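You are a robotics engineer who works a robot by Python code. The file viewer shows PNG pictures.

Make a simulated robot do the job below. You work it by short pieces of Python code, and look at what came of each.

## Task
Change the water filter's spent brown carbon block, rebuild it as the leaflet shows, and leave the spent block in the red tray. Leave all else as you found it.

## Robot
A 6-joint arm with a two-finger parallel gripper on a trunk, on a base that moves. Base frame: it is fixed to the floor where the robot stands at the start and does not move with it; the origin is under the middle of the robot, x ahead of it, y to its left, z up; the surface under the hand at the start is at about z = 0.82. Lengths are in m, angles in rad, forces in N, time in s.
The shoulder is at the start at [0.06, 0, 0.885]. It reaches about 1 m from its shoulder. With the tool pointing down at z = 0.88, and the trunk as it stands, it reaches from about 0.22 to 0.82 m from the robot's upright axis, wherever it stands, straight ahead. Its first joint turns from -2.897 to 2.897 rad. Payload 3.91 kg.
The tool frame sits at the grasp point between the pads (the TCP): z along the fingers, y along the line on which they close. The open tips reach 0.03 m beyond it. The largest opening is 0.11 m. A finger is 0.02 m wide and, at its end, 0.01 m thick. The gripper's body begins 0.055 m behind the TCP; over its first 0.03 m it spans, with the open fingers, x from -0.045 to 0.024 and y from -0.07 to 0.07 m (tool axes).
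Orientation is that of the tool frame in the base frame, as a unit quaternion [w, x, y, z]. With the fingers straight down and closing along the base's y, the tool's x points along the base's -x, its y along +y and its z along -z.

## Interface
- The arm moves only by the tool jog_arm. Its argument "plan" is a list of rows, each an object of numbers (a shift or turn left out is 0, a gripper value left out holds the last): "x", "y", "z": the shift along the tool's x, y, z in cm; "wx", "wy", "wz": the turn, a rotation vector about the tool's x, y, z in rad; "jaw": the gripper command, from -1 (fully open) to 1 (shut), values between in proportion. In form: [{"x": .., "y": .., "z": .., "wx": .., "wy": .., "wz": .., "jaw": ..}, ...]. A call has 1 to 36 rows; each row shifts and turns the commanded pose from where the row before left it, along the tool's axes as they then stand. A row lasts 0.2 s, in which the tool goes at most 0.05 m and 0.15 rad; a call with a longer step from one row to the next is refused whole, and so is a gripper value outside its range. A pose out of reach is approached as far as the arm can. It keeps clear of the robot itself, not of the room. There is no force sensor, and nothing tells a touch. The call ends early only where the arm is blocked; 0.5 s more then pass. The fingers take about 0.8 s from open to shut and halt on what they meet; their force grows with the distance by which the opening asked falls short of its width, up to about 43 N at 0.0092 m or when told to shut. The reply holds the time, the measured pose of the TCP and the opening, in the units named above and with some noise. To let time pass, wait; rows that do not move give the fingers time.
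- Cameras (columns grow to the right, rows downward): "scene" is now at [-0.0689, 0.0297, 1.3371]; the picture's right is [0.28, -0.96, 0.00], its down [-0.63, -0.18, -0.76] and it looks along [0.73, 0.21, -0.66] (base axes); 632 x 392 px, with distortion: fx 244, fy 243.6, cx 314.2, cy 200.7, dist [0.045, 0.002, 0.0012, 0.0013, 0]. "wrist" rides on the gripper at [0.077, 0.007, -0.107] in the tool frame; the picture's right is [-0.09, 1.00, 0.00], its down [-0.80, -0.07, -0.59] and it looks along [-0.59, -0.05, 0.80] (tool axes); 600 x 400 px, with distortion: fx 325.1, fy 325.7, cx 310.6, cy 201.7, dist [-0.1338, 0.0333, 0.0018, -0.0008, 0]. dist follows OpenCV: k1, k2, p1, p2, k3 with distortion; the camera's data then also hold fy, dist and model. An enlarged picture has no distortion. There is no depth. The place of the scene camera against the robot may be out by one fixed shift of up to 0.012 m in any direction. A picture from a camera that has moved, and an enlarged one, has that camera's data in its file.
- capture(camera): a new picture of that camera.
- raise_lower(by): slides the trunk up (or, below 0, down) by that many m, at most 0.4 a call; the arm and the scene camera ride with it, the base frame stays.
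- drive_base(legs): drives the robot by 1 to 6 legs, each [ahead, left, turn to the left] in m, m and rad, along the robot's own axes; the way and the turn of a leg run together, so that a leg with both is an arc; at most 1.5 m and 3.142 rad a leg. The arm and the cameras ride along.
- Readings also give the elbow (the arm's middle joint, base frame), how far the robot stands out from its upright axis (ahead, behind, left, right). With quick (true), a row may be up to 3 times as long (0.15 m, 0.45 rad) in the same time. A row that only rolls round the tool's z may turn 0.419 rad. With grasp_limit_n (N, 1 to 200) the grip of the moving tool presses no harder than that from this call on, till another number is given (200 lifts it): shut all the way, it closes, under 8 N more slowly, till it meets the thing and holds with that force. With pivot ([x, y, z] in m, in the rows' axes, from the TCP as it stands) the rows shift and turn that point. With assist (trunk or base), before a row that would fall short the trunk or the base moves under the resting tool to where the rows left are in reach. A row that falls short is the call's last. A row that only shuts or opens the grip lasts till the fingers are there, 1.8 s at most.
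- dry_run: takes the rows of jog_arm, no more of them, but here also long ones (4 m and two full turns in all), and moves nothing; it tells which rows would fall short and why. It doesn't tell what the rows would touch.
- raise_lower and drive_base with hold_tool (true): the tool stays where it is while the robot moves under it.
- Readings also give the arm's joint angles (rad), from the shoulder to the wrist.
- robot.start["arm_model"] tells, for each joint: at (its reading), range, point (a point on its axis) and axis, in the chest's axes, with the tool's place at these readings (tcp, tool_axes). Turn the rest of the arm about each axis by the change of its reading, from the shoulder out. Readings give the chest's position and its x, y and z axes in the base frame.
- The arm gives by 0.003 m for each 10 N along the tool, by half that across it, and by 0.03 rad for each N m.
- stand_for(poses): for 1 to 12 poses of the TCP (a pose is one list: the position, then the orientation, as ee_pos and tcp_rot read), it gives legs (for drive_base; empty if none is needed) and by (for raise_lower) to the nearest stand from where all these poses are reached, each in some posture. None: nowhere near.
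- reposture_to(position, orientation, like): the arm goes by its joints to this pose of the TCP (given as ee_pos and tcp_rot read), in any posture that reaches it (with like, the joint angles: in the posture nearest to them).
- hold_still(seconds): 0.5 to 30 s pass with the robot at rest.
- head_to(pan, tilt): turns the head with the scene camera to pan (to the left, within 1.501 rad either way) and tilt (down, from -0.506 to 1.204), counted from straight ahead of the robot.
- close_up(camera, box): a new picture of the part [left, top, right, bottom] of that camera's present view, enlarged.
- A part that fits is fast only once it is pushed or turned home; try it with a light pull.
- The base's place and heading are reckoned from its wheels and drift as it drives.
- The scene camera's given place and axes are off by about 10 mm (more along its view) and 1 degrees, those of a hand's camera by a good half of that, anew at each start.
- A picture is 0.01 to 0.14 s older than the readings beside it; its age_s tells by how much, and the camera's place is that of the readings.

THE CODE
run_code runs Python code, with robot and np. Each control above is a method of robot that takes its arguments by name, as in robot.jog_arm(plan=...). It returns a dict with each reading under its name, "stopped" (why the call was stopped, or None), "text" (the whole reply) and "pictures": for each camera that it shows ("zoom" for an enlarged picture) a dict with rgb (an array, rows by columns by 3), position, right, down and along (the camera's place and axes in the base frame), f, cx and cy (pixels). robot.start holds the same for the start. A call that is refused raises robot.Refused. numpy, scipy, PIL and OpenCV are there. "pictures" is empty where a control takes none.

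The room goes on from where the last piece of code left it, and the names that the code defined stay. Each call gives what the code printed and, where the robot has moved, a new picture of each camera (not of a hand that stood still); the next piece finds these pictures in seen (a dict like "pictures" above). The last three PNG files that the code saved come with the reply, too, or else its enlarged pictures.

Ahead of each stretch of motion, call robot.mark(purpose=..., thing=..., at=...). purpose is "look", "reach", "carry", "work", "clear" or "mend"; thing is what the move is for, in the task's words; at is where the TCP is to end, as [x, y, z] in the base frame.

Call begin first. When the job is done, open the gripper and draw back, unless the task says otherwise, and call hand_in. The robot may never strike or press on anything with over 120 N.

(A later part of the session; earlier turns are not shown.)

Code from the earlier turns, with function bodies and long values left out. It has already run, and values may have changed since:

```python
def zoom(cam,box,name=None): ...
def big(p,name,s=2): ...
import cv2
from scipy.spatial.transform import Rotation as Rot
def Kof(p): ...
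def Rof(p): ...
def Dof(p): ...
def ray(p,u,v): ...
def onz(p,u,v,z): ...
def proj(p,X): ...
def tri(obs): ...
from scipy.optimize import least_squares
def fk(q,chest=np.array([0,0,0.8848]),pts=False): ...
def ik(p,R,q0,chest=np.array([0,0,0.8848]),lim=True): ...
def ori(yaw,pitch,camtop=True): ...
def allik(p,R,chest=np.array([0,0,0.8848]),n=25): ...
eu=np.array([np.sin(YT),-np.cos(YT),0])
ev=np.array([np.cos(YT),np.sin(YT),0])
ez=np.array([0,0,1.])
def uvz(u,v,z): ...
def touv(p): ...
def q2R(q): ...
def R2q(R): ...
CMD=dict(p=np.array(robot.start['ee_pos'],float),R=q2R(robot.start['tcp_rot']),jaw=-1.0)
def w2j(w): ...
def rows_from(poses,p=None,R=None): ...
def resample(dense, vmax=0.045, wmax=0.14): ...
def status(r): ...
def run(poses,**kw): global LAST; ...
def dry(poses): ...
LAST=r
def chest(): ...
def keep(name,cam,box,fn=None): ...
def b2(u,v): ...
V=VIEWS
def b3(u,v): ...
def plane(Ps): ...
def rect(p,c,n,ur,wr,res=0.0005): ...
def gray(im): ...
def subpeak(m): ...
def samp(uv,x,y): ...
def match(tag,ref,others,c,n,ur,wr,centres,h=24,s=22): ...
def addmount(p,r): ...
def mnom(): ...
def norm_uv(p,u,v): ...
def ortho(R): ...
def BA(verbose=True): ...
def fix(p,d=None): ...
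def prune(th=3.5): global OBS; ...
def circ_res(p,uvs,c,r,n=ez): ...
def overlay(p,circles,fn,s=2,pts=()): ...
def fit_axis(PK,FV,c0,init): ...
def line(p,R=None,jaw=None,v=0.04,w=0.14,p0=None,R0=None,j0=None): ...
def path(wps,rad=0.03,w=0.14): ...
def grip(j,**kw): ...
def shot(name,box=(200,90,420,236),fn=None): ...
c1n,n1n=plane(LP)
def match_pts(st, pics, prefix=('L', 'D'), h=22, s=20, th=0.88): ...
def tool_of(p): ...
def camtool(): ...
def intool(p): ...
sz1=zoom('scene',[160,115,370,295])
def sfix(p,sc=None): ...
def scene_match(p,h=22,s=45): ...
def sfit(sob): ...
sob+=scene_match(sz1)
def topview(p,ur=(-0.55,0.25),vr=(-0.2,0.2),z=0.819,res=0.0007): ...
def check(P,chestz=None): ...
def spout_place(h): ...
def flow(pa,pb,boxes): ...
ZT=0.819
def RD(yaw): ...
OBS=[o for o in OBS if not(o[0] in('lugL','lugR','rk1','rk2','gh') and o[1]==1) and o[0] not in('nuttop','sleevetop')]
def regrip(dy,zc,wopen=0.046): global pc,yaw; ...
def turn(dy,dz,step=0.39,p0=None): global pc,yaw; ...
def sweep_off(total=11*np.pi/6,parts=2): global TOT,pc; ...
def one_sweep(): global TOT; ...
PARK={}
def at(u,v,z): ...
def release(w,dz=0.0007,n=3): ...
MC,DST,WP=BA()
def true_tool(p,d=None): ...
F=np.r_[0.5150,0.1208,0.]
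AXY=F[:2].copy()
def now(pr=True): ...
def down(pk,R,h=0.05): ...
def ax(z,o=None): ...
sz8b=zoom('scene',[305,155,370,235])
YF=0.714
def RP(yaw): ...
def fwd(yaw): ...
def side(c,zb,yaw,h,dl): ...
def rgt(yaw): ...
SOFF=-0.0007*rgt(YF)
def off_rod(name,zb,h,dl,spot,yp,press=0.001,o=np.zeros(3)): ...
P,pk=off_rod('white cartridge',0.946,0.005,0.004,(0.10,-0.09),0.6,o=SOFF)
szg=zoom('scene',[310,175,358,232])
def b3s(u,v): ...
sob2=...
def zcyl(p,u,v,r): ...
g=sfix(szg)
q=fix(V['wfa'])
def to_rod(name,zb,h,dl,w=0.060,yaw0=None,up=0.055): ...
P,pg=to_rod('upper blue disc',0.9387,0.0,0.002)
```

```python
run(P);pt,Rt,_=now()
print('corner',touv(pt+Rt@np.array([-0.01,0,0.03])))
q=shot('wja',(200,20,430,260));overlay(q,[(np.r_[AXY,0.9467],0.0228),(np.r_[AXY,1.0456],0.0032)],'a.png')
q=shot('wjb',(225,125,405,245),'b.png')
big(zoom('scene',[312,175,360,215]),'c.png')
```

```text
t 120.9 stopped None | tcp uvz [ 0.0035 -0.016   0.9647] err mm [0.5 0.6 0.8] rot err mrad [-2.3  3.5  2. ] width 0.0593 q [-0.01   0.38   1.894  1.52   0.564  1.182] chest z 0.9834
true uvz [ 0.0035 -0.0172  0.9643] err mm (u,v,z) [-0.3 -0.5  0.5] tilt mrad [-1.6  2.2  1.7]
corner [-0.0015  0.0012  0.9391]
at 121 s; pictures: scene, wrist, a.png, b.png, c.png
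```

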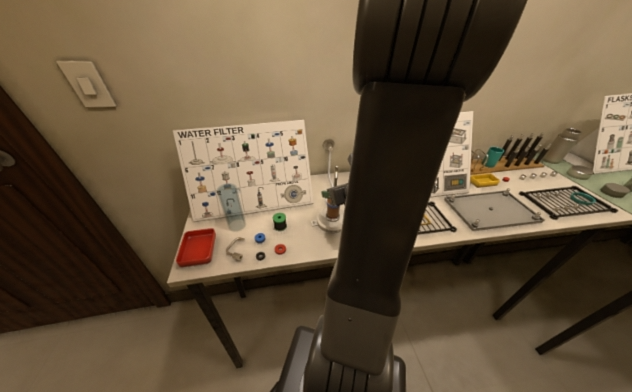

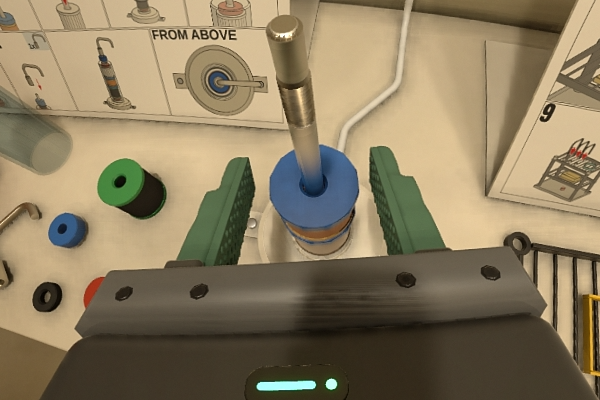

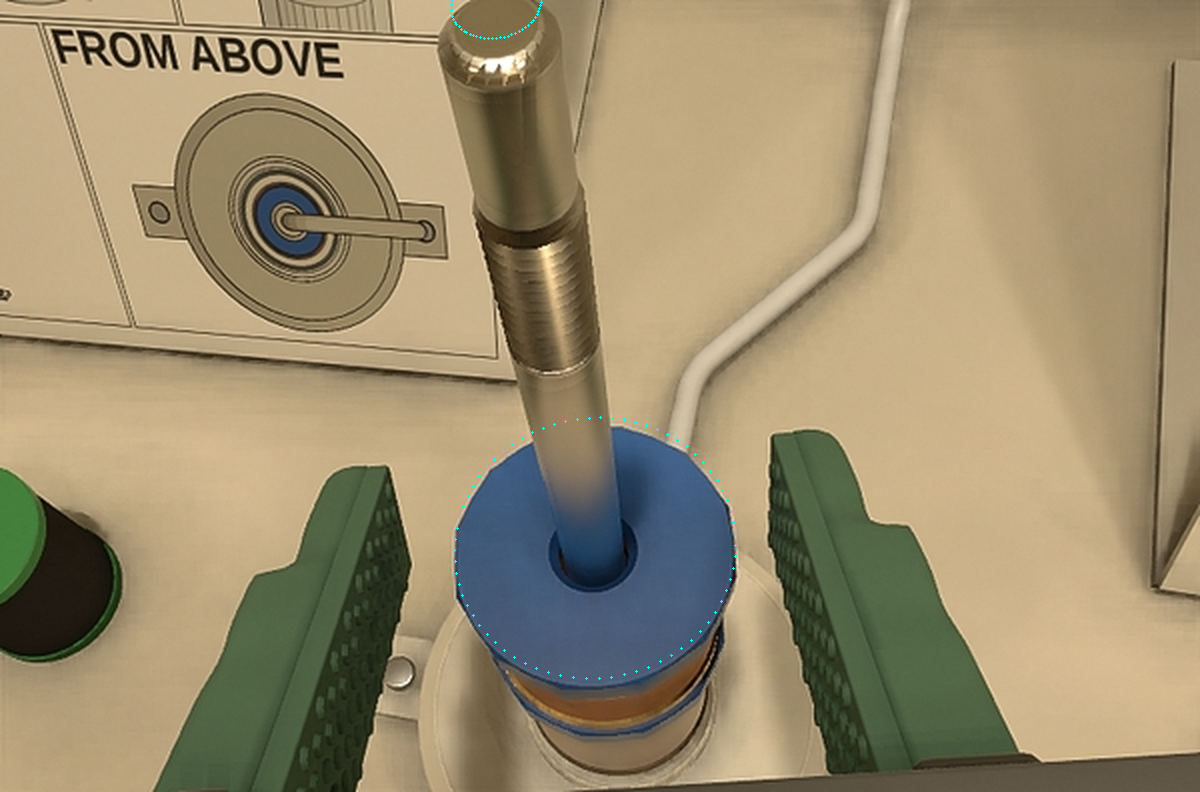

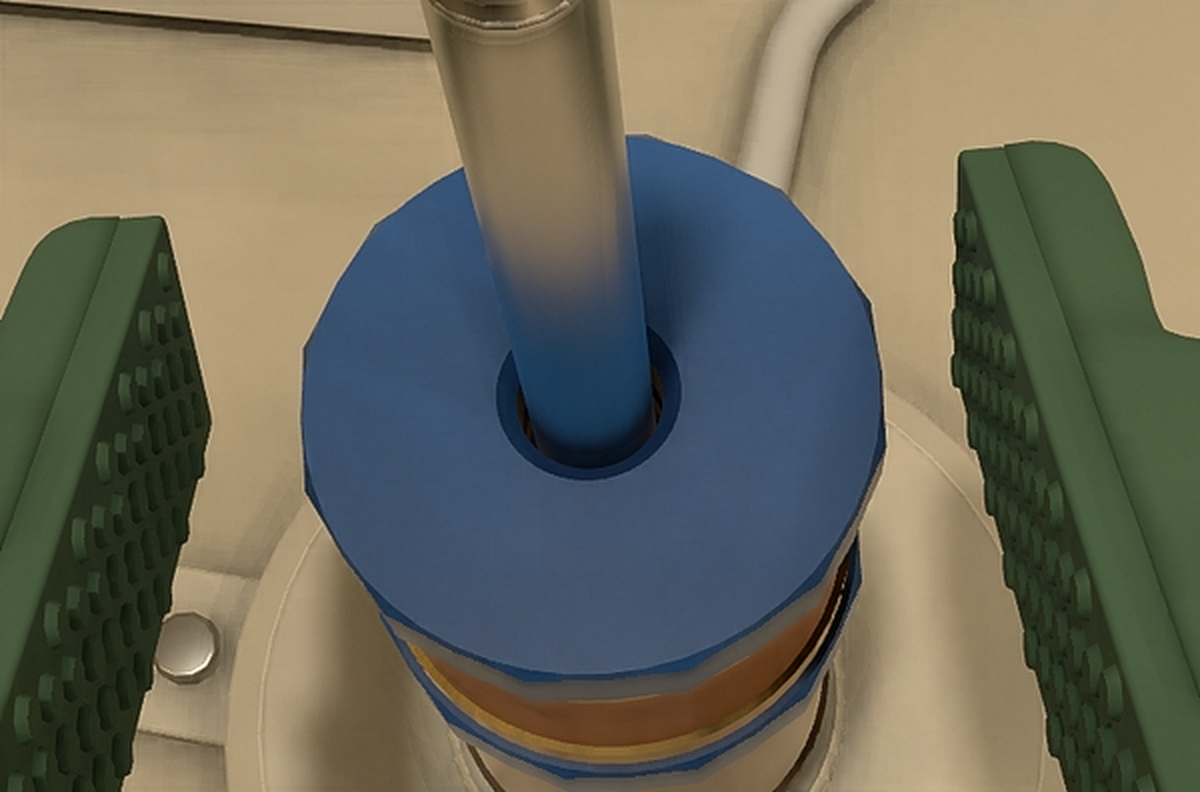

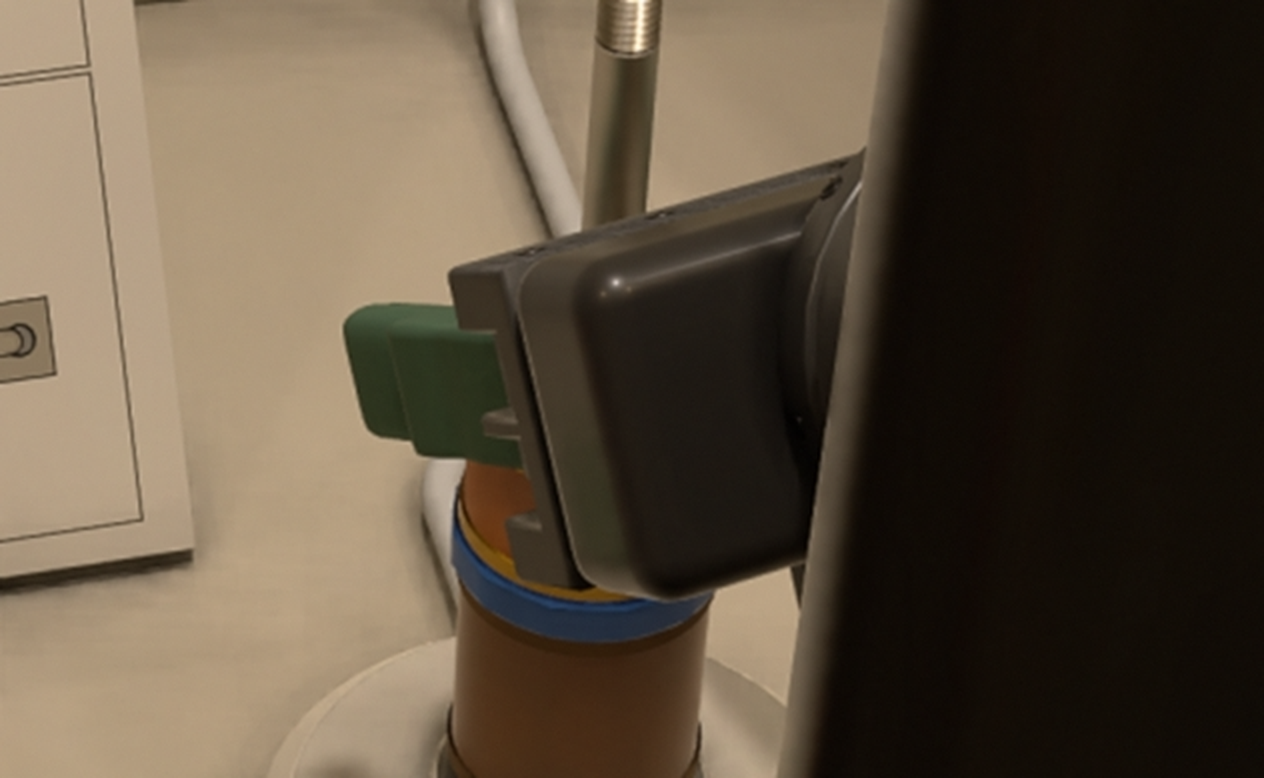

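```python
def find_pts(pics,prefix=('L','D'),h=22,s=14,th=0.88):
    out=[]
    for nm in [k for k in WP if k[0] in prefix and k[1:].isdigit()]:
        ref=max([o for o in OBS if o[0]==nm],key=lambda o:o[2]['f']/np.linalg.norm(WP[nm]-o[2]['position']))
        pr=fix(ref[2],DST[ref[1]]);d=ray(pr,ref[3],ref[4]);X=pr['position']+d*((WP[nm]-pr['position'])@d)
        e=0.0005*h;imr,_,_=rect(pr,X,n1n,(-e,e+1e-4),(-e,e+1e-4))
        for p in pics:
            pf=fix(p)
            if (X-pf['position'])@pf['along']<0.05: continue
            e=0.0005*(h+s);im,uv,_=rect(pf,X,n1n,(-e,e+1e-4),(-e,e+1e-4))
            if not(0<uv[h+s,h+s,0]<p['rgb'].shape[1] and 0<uv[h+s,h+s,1]<p['rgb'].shape[0]): continue
            pk=subpeak(cv2.matchTemplate(gray(im),gray(imr),cv2.TM_CCOEFF_NORMED))
            if pk and pk[2]>th: out.append((p,WP[nm],samp(uv,h+pk[0],h+pk[1])));break
    return out
def resect(obs,pr=True):
    def f(d):
        r=[]
        for p,X,uv in obs:
            dist=np.linalg.norm(X-p['position']);sig=np.hypot(0.25/325,0.0002/dist)*p['f']
            r.append((proj(fix(p,d),X)[0]-uv)/sig)
        return np.r_[np.concatenate(r),d[:3]/0.001,d[3:]/0.0025]
    s=least_squares(f,np.zeros(6),x_scale=0.001,loss='soft_l1')
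    pt,Rt=true_tool(obs[0][0],s.x)
    if pr: print(len(obs),'d',(s.x*1000).round(1),'res',np.abs(f(s.x)[:-6]).max().round(1),'true-cmd mm uvz',(np.array([(pt-CMD['p'])@eu,(pt-CMD['p'])@ev,(pt-CMD['p'])[2]])*1000).round(1),'tilt',(Rot.from_matrix(Rt@CMD['R'].T).as_rotvec()*1000).round(1))
    return pt,Rt,s.x
keep('wjL','wrist',[0,0,290,130]);keep('wjt','wrist',[245,0,330,70],'a.png');keep('wjg','wrist',[80,140,180,225],'b.png');keep('wjr','wrist',[485,210,560,275],'c.png');
```

```text
at 121 s; pictures: a.png, b.png, c.png
```

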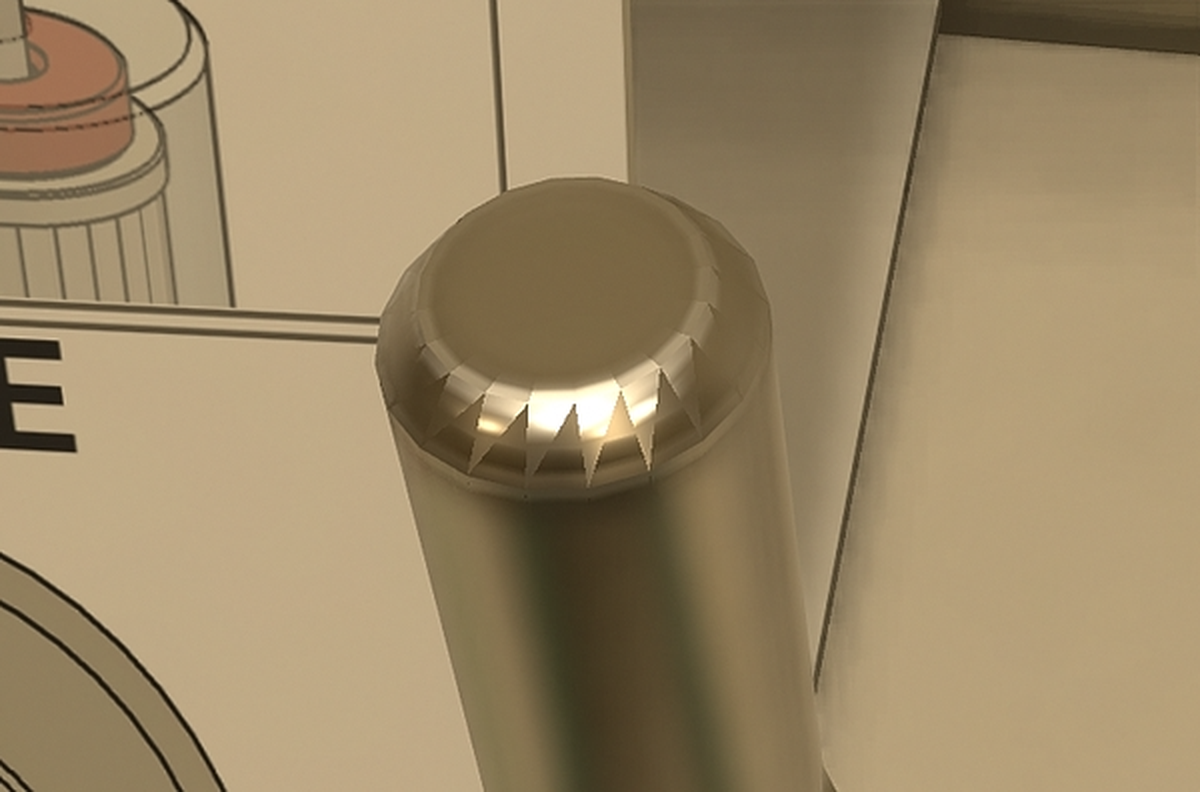

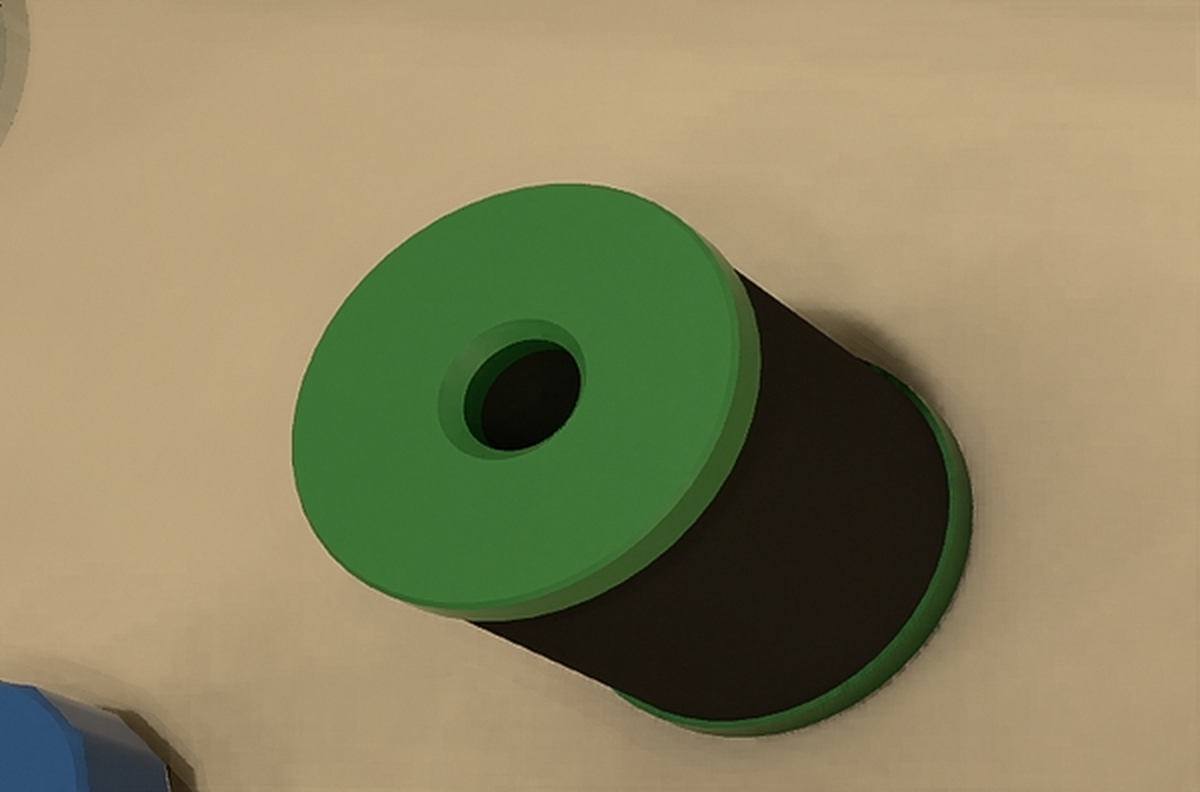

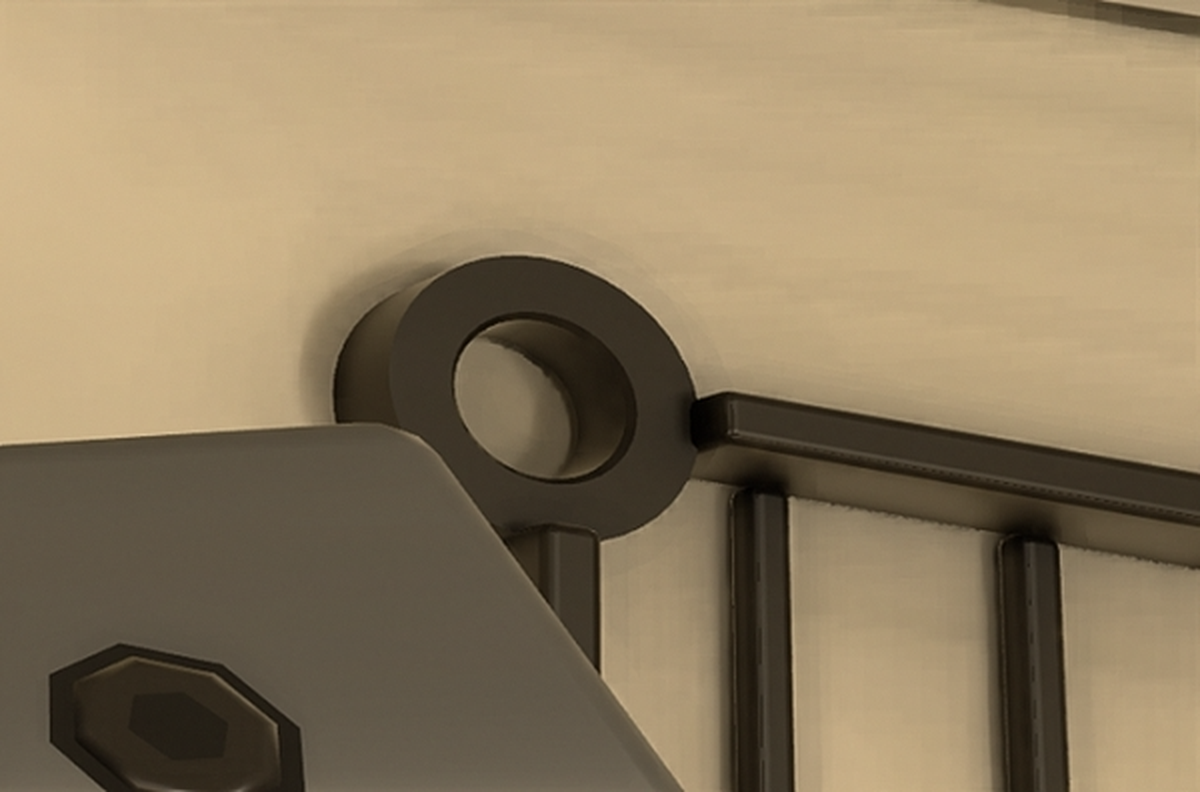

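```python
match_pts(30,[V['wjL']])
for nm,k,u,v,s in [('tip','wjt',563,287,4),('gh','wjg',512,389,2),('rk2','wjr',545,397,3),('lugL','wjb',186,646,1.5)]: OBS.append((nm,30,V[k],*b2(u,v),s))
OBS.append(('gh',20,V['wRg'],*b2(627,493),2))
MC,DST,WP=BA();prune()
for k in ['lugL','lugR','gh','sleeveT','tip']: print(k,WP[k],touv(WP[k]))
pt,Rt=true_tool(V['wjb'],DST[30]);print('corner',touv(pt+Rt@np.array([-0.01,0,0.03])),'true-cmd',touv(pt)-touv(CMD['p']))
q=fix(V['wjb'],DST[30])
vs=[(304,348),(306,490),(381,612),(872,303),(886,445),(783,188),(643,135),(374,226)]
for z in (0.9445,0.9457,0.947):
    X=np.array([onz(q,*b2(*v_),z) for v_ in vs]);f=lambda x:np.linalg.norm(X[:,:2]-x[:2],axis=1)-x[2]
    s=least_squares(f,[0.515,0.12,0.023]);print(z,touv(np.r_[s.x[:2],z]),s.x[2])
```

```text
matched 7
mount [ 1.09   -2.4375 -9.7314  0.0015 -4.1859  1.1973] +- [0.1656 0.3724 0.7914 1.1825 0.9469 1.0981]
g [ 0.0097 -0.0099  0.0296  0.0007  0.0237 -0.0643  0.025   0.0456  0.    ]
st [[ 0.0783  0.5935  0.4126  0.5403 -1.5897  0.3934]
 [ 0.1769 -0.0769  0.0041  2.3891  0.6807  0.1921]
 [-0.1177 -0.2035  0.3641 -0.8394 -0.8369  0.9105]
 [-0.0532 -0.1281 -0.8444 -2.6393  0.3339 -1.0936]
 [-0.0098 -0.2336 -0.2181 -0.0593  0.0675  1.0965]
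 [-0.3307  0.05   -0.1831 -0.7205 -0.4967 -0.1205]
 [ 0.23    0.1785  0.1995  1.5712  0.0181 -0.8083]]
rms 0.3461469141109528 tool [-0.2  0.1  0.2  0.3  0.   0.1  0.  -2.  -0.6 -0.5  0.7 -1.4  0.   0.3 -0.7  1.1  0.3 -0.2  0.3  0.2 -0.4  0.1 -0.4 -0.2]
lugL [0.4859 0.179  0.8254] [-0.065  -0.0009  0.8254]
lugR [0.5434 0.0622 0.8255] [0.0651 0.0001 0.8255]
gh [0.4404 0.2837 0.8647] [-0.1792  0.0037  0.8647]
sleeveT [0.5152 0.1208 1.0552] [0.0001 0.0002 1.0552]
tip [0.5145 0.1205 1.0451] [ 0.0001 -0.0006  1.0451]
corner [-0.0017  0.0016  0.9394] true-cmd [-0.0005 -0.0001  0.0007]
0.9445 [-0.0002 -0.0002  0.9445] 0.023584705484404438
0.9457 [-0.     -0.0006  0.9457] 0.023401390428678503
0.947 [ 0.0002 -0.0011  0.947 ] 0.023202801115910724
at 121 s; pictures: none, as the robot has not moved
```

```python
F=np.r_[0.5148,0.1207,0.];AXY=F[:2].copy()
pg=side(F,0.9387,YF,0.0,0.002);SOFF=np.zeros(3)
run([(pg,CMD['R'],None),(pg,CMD['R'],1.0)],grasp_limit_n=20)
shot('wka',(225,125,405,245),'a.png')
assert 0.041<LAST['width']<0.048
P,pk=off_rod('upper blue disc',0.938,0.0007,0.002,(-0.12,-0.04),1.0)
run(P[:3]);now()
shot('wla',(225,125,405,245),'b.png');big(zoom('scene',[312,165,360,215]),'c.png')
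```

```text
t 122.6 stopped None | tcp uvz [ 0.0028 -0.0162  0.966 ] err mm [-0.5  1.6  2.1] rot err mrad [ 3.9 -2.8 -1.1] width 0.0457 q [-0.003  0.38   1.897  1.536  0.572  1.164] chest z 0.9834
t 123.8 stopped None | tcp uvz [ 0.0039 -0.0161  0.996 ] err mm [0.1 0.7 0.5] rot err mrad [ 3.  -0.2 -1.4] width 0.0456 q [-0.033  0.304  1.869  1.381  0.559  1.367] chest z 0.9834
true uvz [ 0.0052 -0.0171  0.9959] err mm (u,v,z) [ 0.7 -0.6  0.3] tilt mrad [ 2.  -0.6  1.1]
at 124 s; pictures: scene, wrist, a.png, b.png, c.png
```

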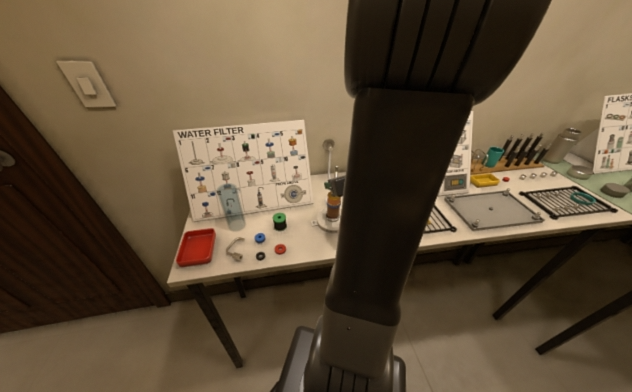

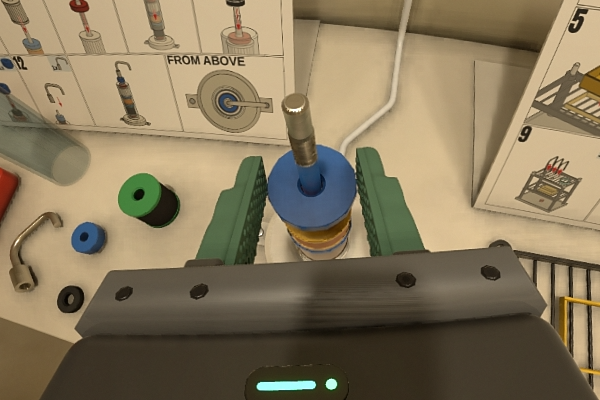

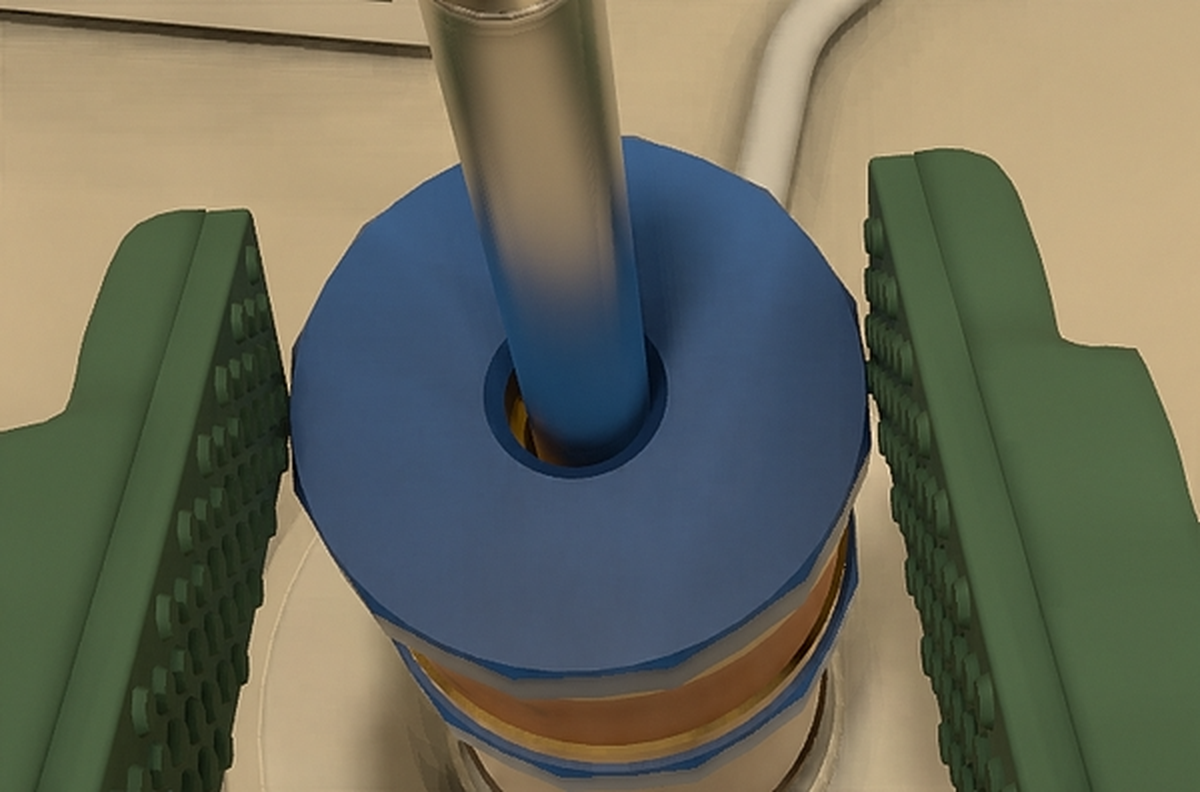

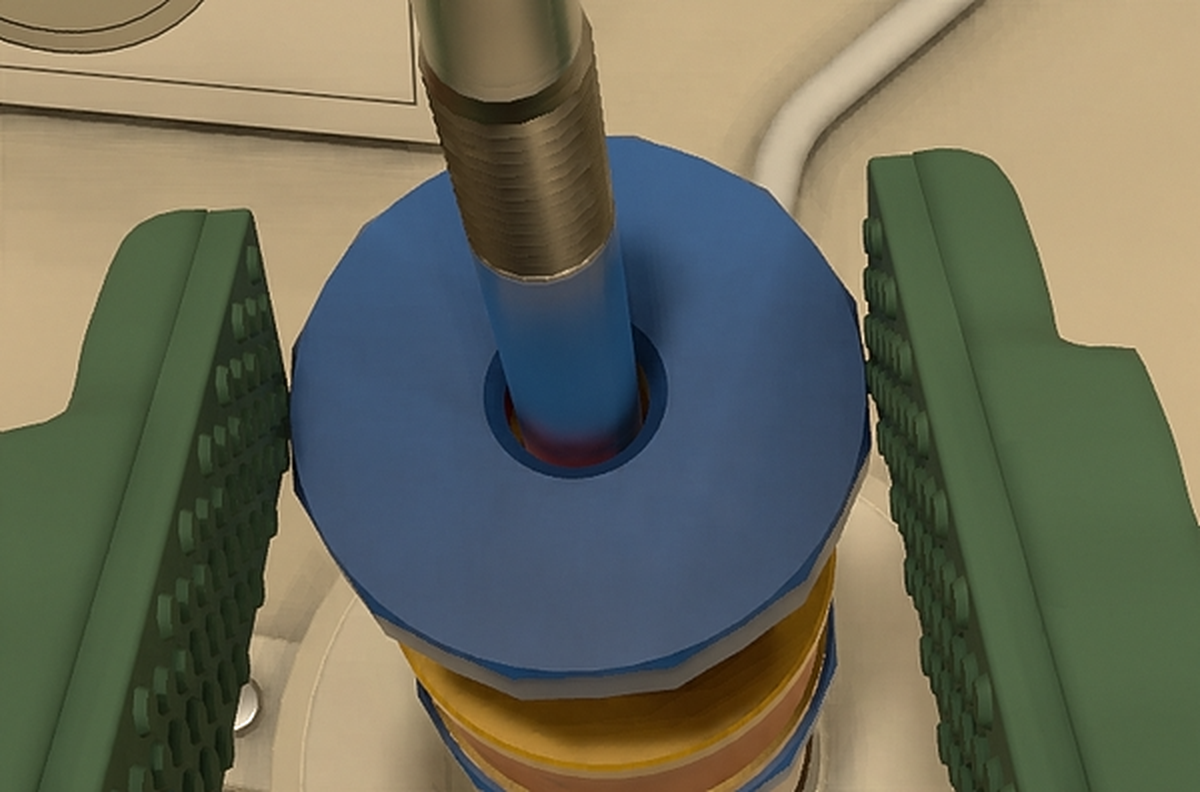

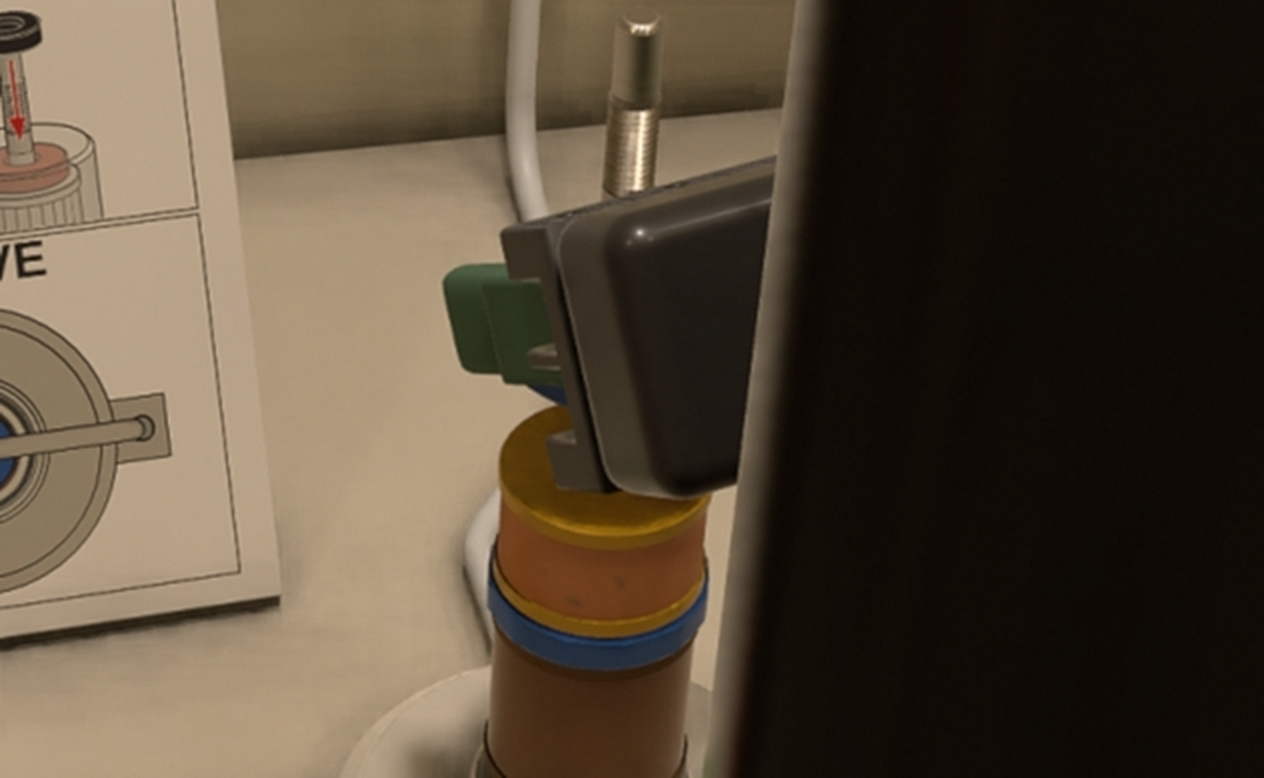

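```python
def boxpts(xr,yr,zr,d=0.006):
    ax_=[np.linspace(a,b,max(2,int(np.ceil((b-a)/d))+1)) for a,b in (xr,yr,zr)]
    G=np.stack(np.meshgrid(*ax_,indexing='ij'),-1)
    m=np.zeros(G.shape[:3],bool);m[[0,-1]]=1;m[:,[0,-1]]=1;m[:,:,[0,-1]]=1
    return G[m]
BODY=np.vstack([boxpts((-0.026,0.026),(-0.07,0.07),(-0.11,-0.055)),boxpts((-0.045,0),(-0.025,0.025),(-0.11,-0.055)),boxpts((-0.047,0.047),(-0.047,0.047),(-0.25,-0.11),0.01),boxpts((0.03,0.112),(-0.025,0.035),(-0.15,-0.092))])
def fingers(w):
    out=[]
    for s in(-1,1):
        for t,zr,xw in((0.011,(0.008,0.03),0.01),(0.02,(-0.055,0.008),0.011)):
            yr=sorted((s*w/2,s*(w/2+t)));out.append(boxpts((-xw,xw),yr,zr,0.004))
    return np.vstack(out)
OBJ=dict(rod=(0,0,0.005,1.046),base=(0,0,0.056,0.842),stack=(0,0,0.024,0.938),lugL=(-0.066,0,0.016,0.826),lugR=(0.066,0,0.016,0.826),green=(-0.179,0.004,0.022,0.864),nut=(-0.245,-0.045,0.017,0.836),washer=(-0.245,-0.11,0.014,0.827),red=(-0.185,-0.096,0.018,0.827),
 housing=(-0.324,0.034,0.029,0.978),white=(0.101,-0.09,0.022,0.859),sp1=(-0.31,-0.105,0.018,0.84),sp2=(-0.345,-0.075,0.012,0.83),sp3=(-0.31,-0.03,0.02,0.83),rk=(0.169,-0.103,0.012,0.828))
def clear(P,skip=(),held=None,w=None):
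    res={};j=CMD['jaw'];prev=(CMD['p'],CMD['R'])
    for p,R,jj in P:
        if jj is not None: j=jj
        ww=w if w is not None else (1-j)/2*0.11
        for pp,RR in (((p+prev[0])/2,Rot.from_matrix(np.array([R,prev[1]])).mean().as_matrix()),(p,R)):
            X=np.vstack([BODY,fingers(ww)]+([] if held is None else [held]))@RR.T+pp
            U=(X-F)@eu;Vv=(X-F)@ev;Z=X[:,2]
            for k,(u,v,r,zt) in OBJ.items():
                if k in skip: continue
                dr=np.hypot(U-u,Vv-v)-r;dz=Z-zt
                d=np.where((dr>0)&(dz>0),np.hypot(dr,dz),np.maximum(dr,dz)).min();res[k]=min(res.get(k,9),d)
            m=U<-0.045
            if m.any(): res['leaflet']=min(res.get('leaflet',9),((X[m&(Z<1.12)]-c1n)@n1n).min() if (m&(Z<1.12)).any() else 9)
            m=Vv>-0.15
            if m.any(): res['table']=min(res.get('table',9),Z[m].min()-ZT)
        prev=(p,R)
    print('clear mm',{k:round(v*1000,1) for k,v in sorted(res.items(),key=lambda a:a[1]) if v<0.035})
P,pk=off_rod('upper blue disc',0.938+CMD['p'][2]-pg[2],0.0007,0.002,(-0.12,-0.04),1.0)
check(P);clear(P,w=0.0456)
```

```text
rows 19 max step 0.31 min [-0.25  0.08  1.77  0.93  0.56  0.38  0.  ] max [-0.042  0.738  2.063  2.001  0.79   1.944  0.   ]
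clear mm {'table': np.float64(-0.3), 'rod': np.float64(15.7), 'lugL': np.float64(17.2), 'base': np.float64(19.7), 'red': np.float64(24.2), 'stack': np.float64(32.6), 'green': np.float64(33.1)}
at 124 s; pictures: none, as the robot has not moved
```

```python
P,pk=off_rod('upper blue disc',0.938+CMD['p'][2]-pg[2],0.0007,0.002,(-0.12,-0.04),1.0,press=0.0007)
run(P);now()
PARK['blue2']=(pk.copy(),RP(1.0),dict(LAST))
shot('wma',(225,125,405,245),'a.png')
robot.mark(purpose='clear',thing='upper blue disc',at=(pk+ez*0.06).tolist())
```

```text
t 127.8 stopped None | tcp uvz [-0.1115 -0.0547  0.8466] err mm [-0.3  0.3  2.4] rot err mrad [ 2.8 -1.8 -1.9] width 0.0456 q [-0.103  0.731  2.068  2.005  0.792  0.375] chest z 0.9834
true uvz [-0.1118 -0.055   0.8473] err mm (u,v,z) [-0.7 -0.4  3.1] tilt mrad [ 2.5 -1.2 -1.7]
at 128 s; pictures: scene, wrist, a.png
```

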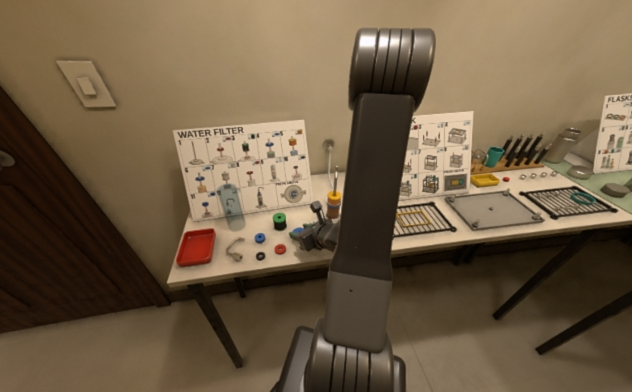

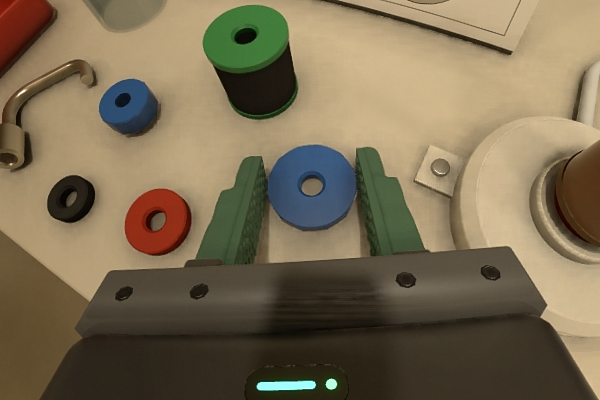

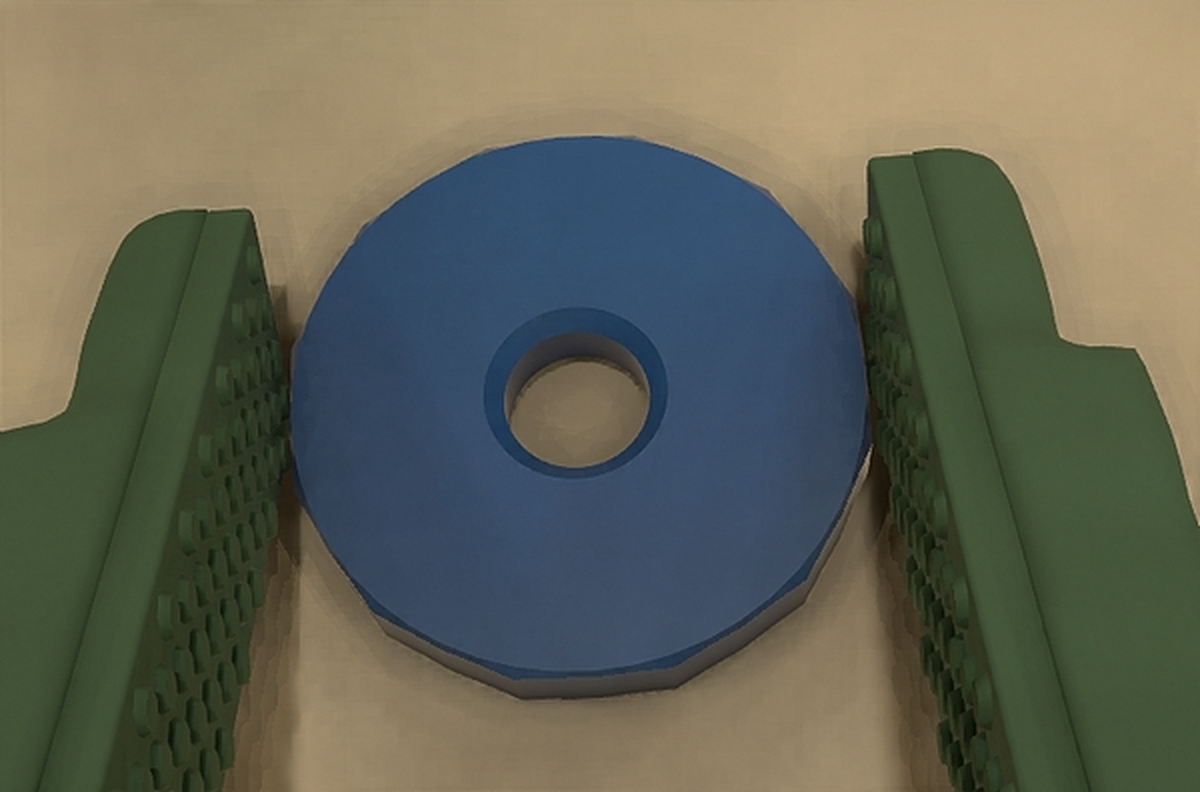

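```python
release(0.058,dz=0.0012)
shot('wna',(225,125,405,245),'a.png')
OBJ['blue2']=(-0.12,-0.04,0.0235,0.827)
def to_rod(name,zb,h,dl,w=0.060,up=0.05,via=None):
    pg=side(F,zb,YF,h,dl)
    robot.mark(purpose='reach',thing=name+' of the water filter',at=pg.tolist())
    pre=pg-fwd(YF)*0.06+ez*0.025
    p1=CMD['p']+ez*up-CMD['R'][:,2]*0.015
    return path([(p1,None,None,0.03,0.025)]+([] if via is None else via)+[(pre,RP(YF),w2j(w),0.045,0.025),(pg-fwd(YF)*0.018+ez*0.003,None,None,0.022,0.01),(pg,None,None,0.009)]),pg
P,pg=to_rod('orange cartridge',0.910,0.0003,0.002,via=[(at(-0.03,-0.095,0.95),RP(0.8),None,0.045,0.04)])
check(P);clear(P,skip=('blue2','table'))
```

```text
t 128.6 stopped None | tcp uvz [-0.1114 -0.0543  0.8464] err mm [0.2 0.4 1. ] rot err mrad [ 2.8 -1.8 -1.9] width 0.0573 q [-0.103  0.731  2.066  2.004  0.792  0.377] chest z 0.9833
rows 11 max step 0.14 min [-0.11  0.31  1.92  1.54  0.59  0.46  0.  ] max [0.118 0.668 2.095 1.942 0.763 1.039 0.   ]
clear mm {'stack': np.float64(6.0), 'table': np.float64(9.5), 'lugL': np.float64(11.8), 'base': np.float64(18.5), 'red': np.float64(22.3), 'rod': np.float64(25.0), 'green': np.float64(34.8)}
at 129 s; pictures: scene, wrist, a.png
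```

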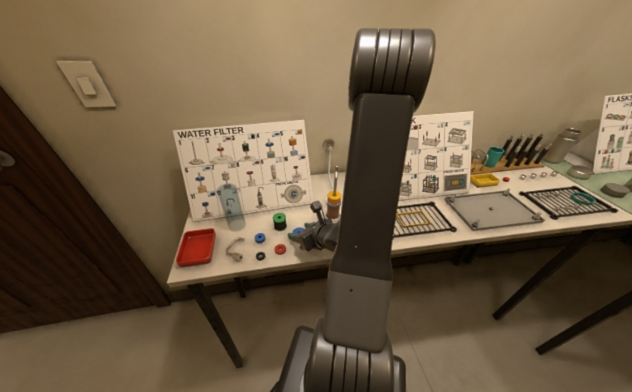

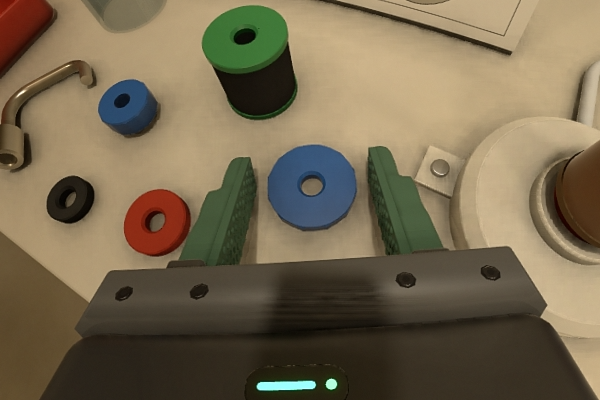

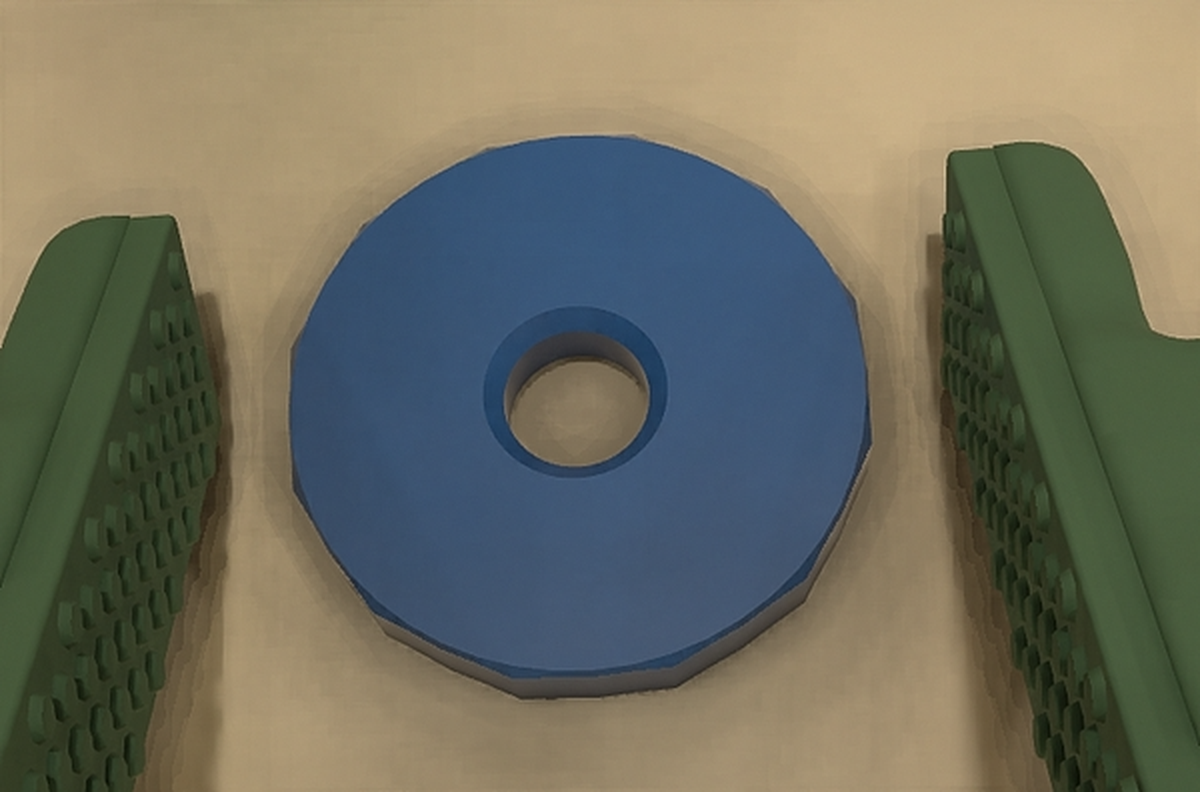

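```python
run(P);pt,Rt,_=now();print('corner',touv(pt+Rt@np.array([-0.01,0,0.03])))
q=shot('woa',(225,110,405,245));overlay(q,[(np.r_[AXY,0.938],0.022),(np.r_[AXY,0.910],0.022)],'a.png')
grip(1.0,grasp_limit_n=20)
shot('wpa',(225,110,405,245),'b.png');
```

```text
t 131.3 stopped None | tcp uvz [ 0.004  -0.0182  0.9377] err mm [-1.8 -0.3  2.2] rot err mrad [-2.7 -0.5  0.5] width 0.0598 q [0.023 0.459 1.916 1.658 0.592 0.988] chest z 0.9834
true uvz [ 0.0053 -0.0169  0.936 ] err mm (u,v,z) [ 0.8 -0.4  0.5] tilt mrad [-3.4 -1.6  3.2]
corner [0.0003 0.0015 0.9108]
t 133.1 stopped None | tcp uvz [ 0.0045 -0.018   0.9361] err mm [-1.3 -0.7  0.6] rot err mrad [-0.6  4.1  2.9] width 0.0428 q [0.023 0.457 1.915 1.649 0.59  1.   ] chest z 0.9834
at 133 s; pictures: scene, wrist, a.png, b.png
```

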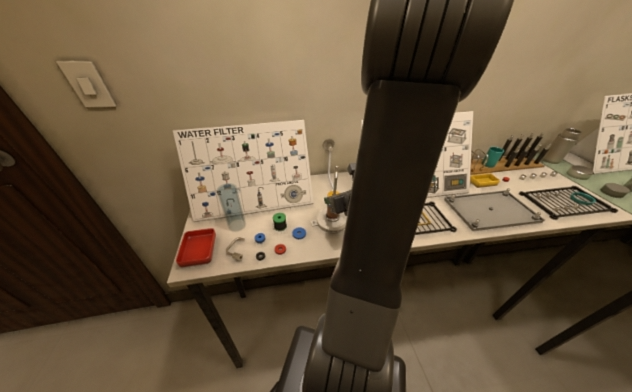

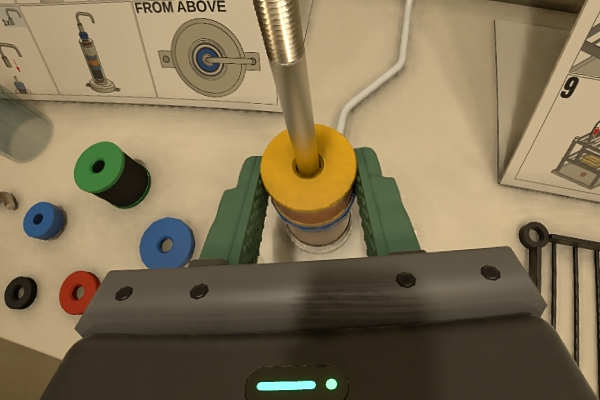

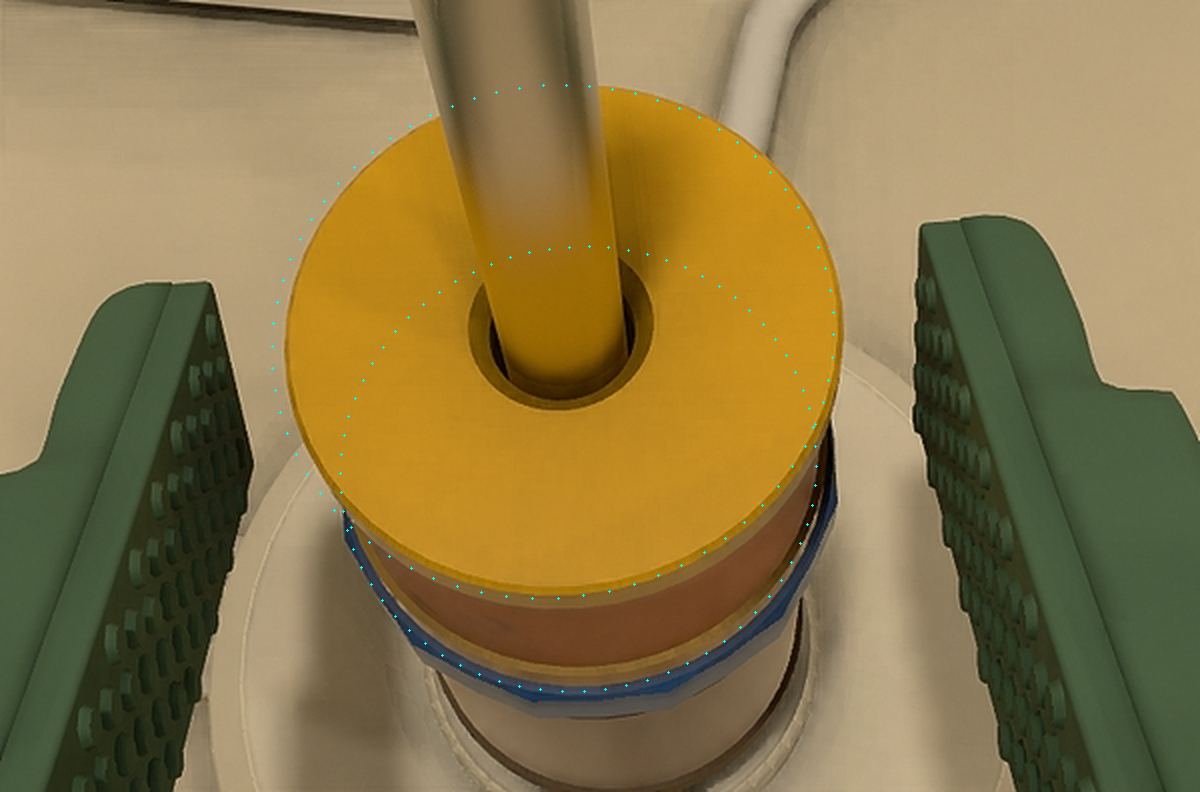

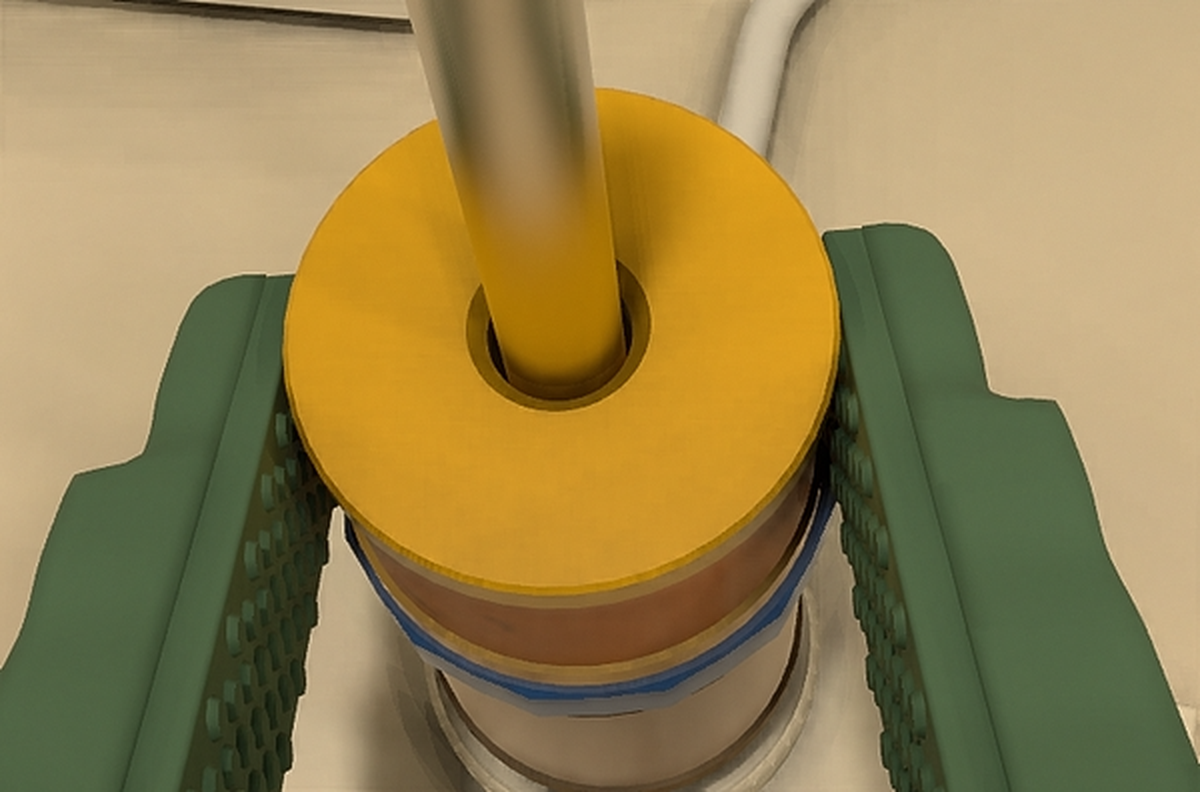

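```python
def heldpts(zb,H,r):
    th=np.linspace(0,2*np.pi,24,endpoint=False);X=np.array([[F[0]+r*np.cos(t),F[1]+r*np.sin(t),z] for t in th for z in np.linspace(zb,zb+H,5)])
    return (X-CMD['p'])@CMD['R']
OBJ['stack']=(0,0,0.024,0.909)
P,pk=off_rod('orange cartridge',0.910,0.0003,0.002,(0.015,-0.10),YF,press=0.0005)
check(P);clear(P,w=0.043,held=heldpts(0.910,0.028,0.022))
run(P[:3]);shot('wqa',(225,110,405,245),'a.png');big(zoom('scene',[312,175,360,225]),'c.png')
```

```text
rows 21 max step 0.28 min [-0.12  0.05  1.76  0.94  0.55  0.3   0.  ] max [0.339 0.734 2.146 1.905 0.862 1.927 0.   ]
clear mm {'table': np.float64(-0.5), 'stack': np.float64(4.4), 'rod': np.float64(15.9), 'white': np.float64(22.1), 'base': np.float64(23.2)}
t 134.0 stopped None | tcp uvz [ 0.0028 -0.0161  0.9685] err mm [-0.4  1.7  1.4] rot err mrad [-1.5  3.8  4.5] width 0.0428 q [-0.01   0.372  1.89   1.501  0.564  1.204] chest z 0.9833
at 134 s; pictures: scene, wrist, a.png, c.png
```

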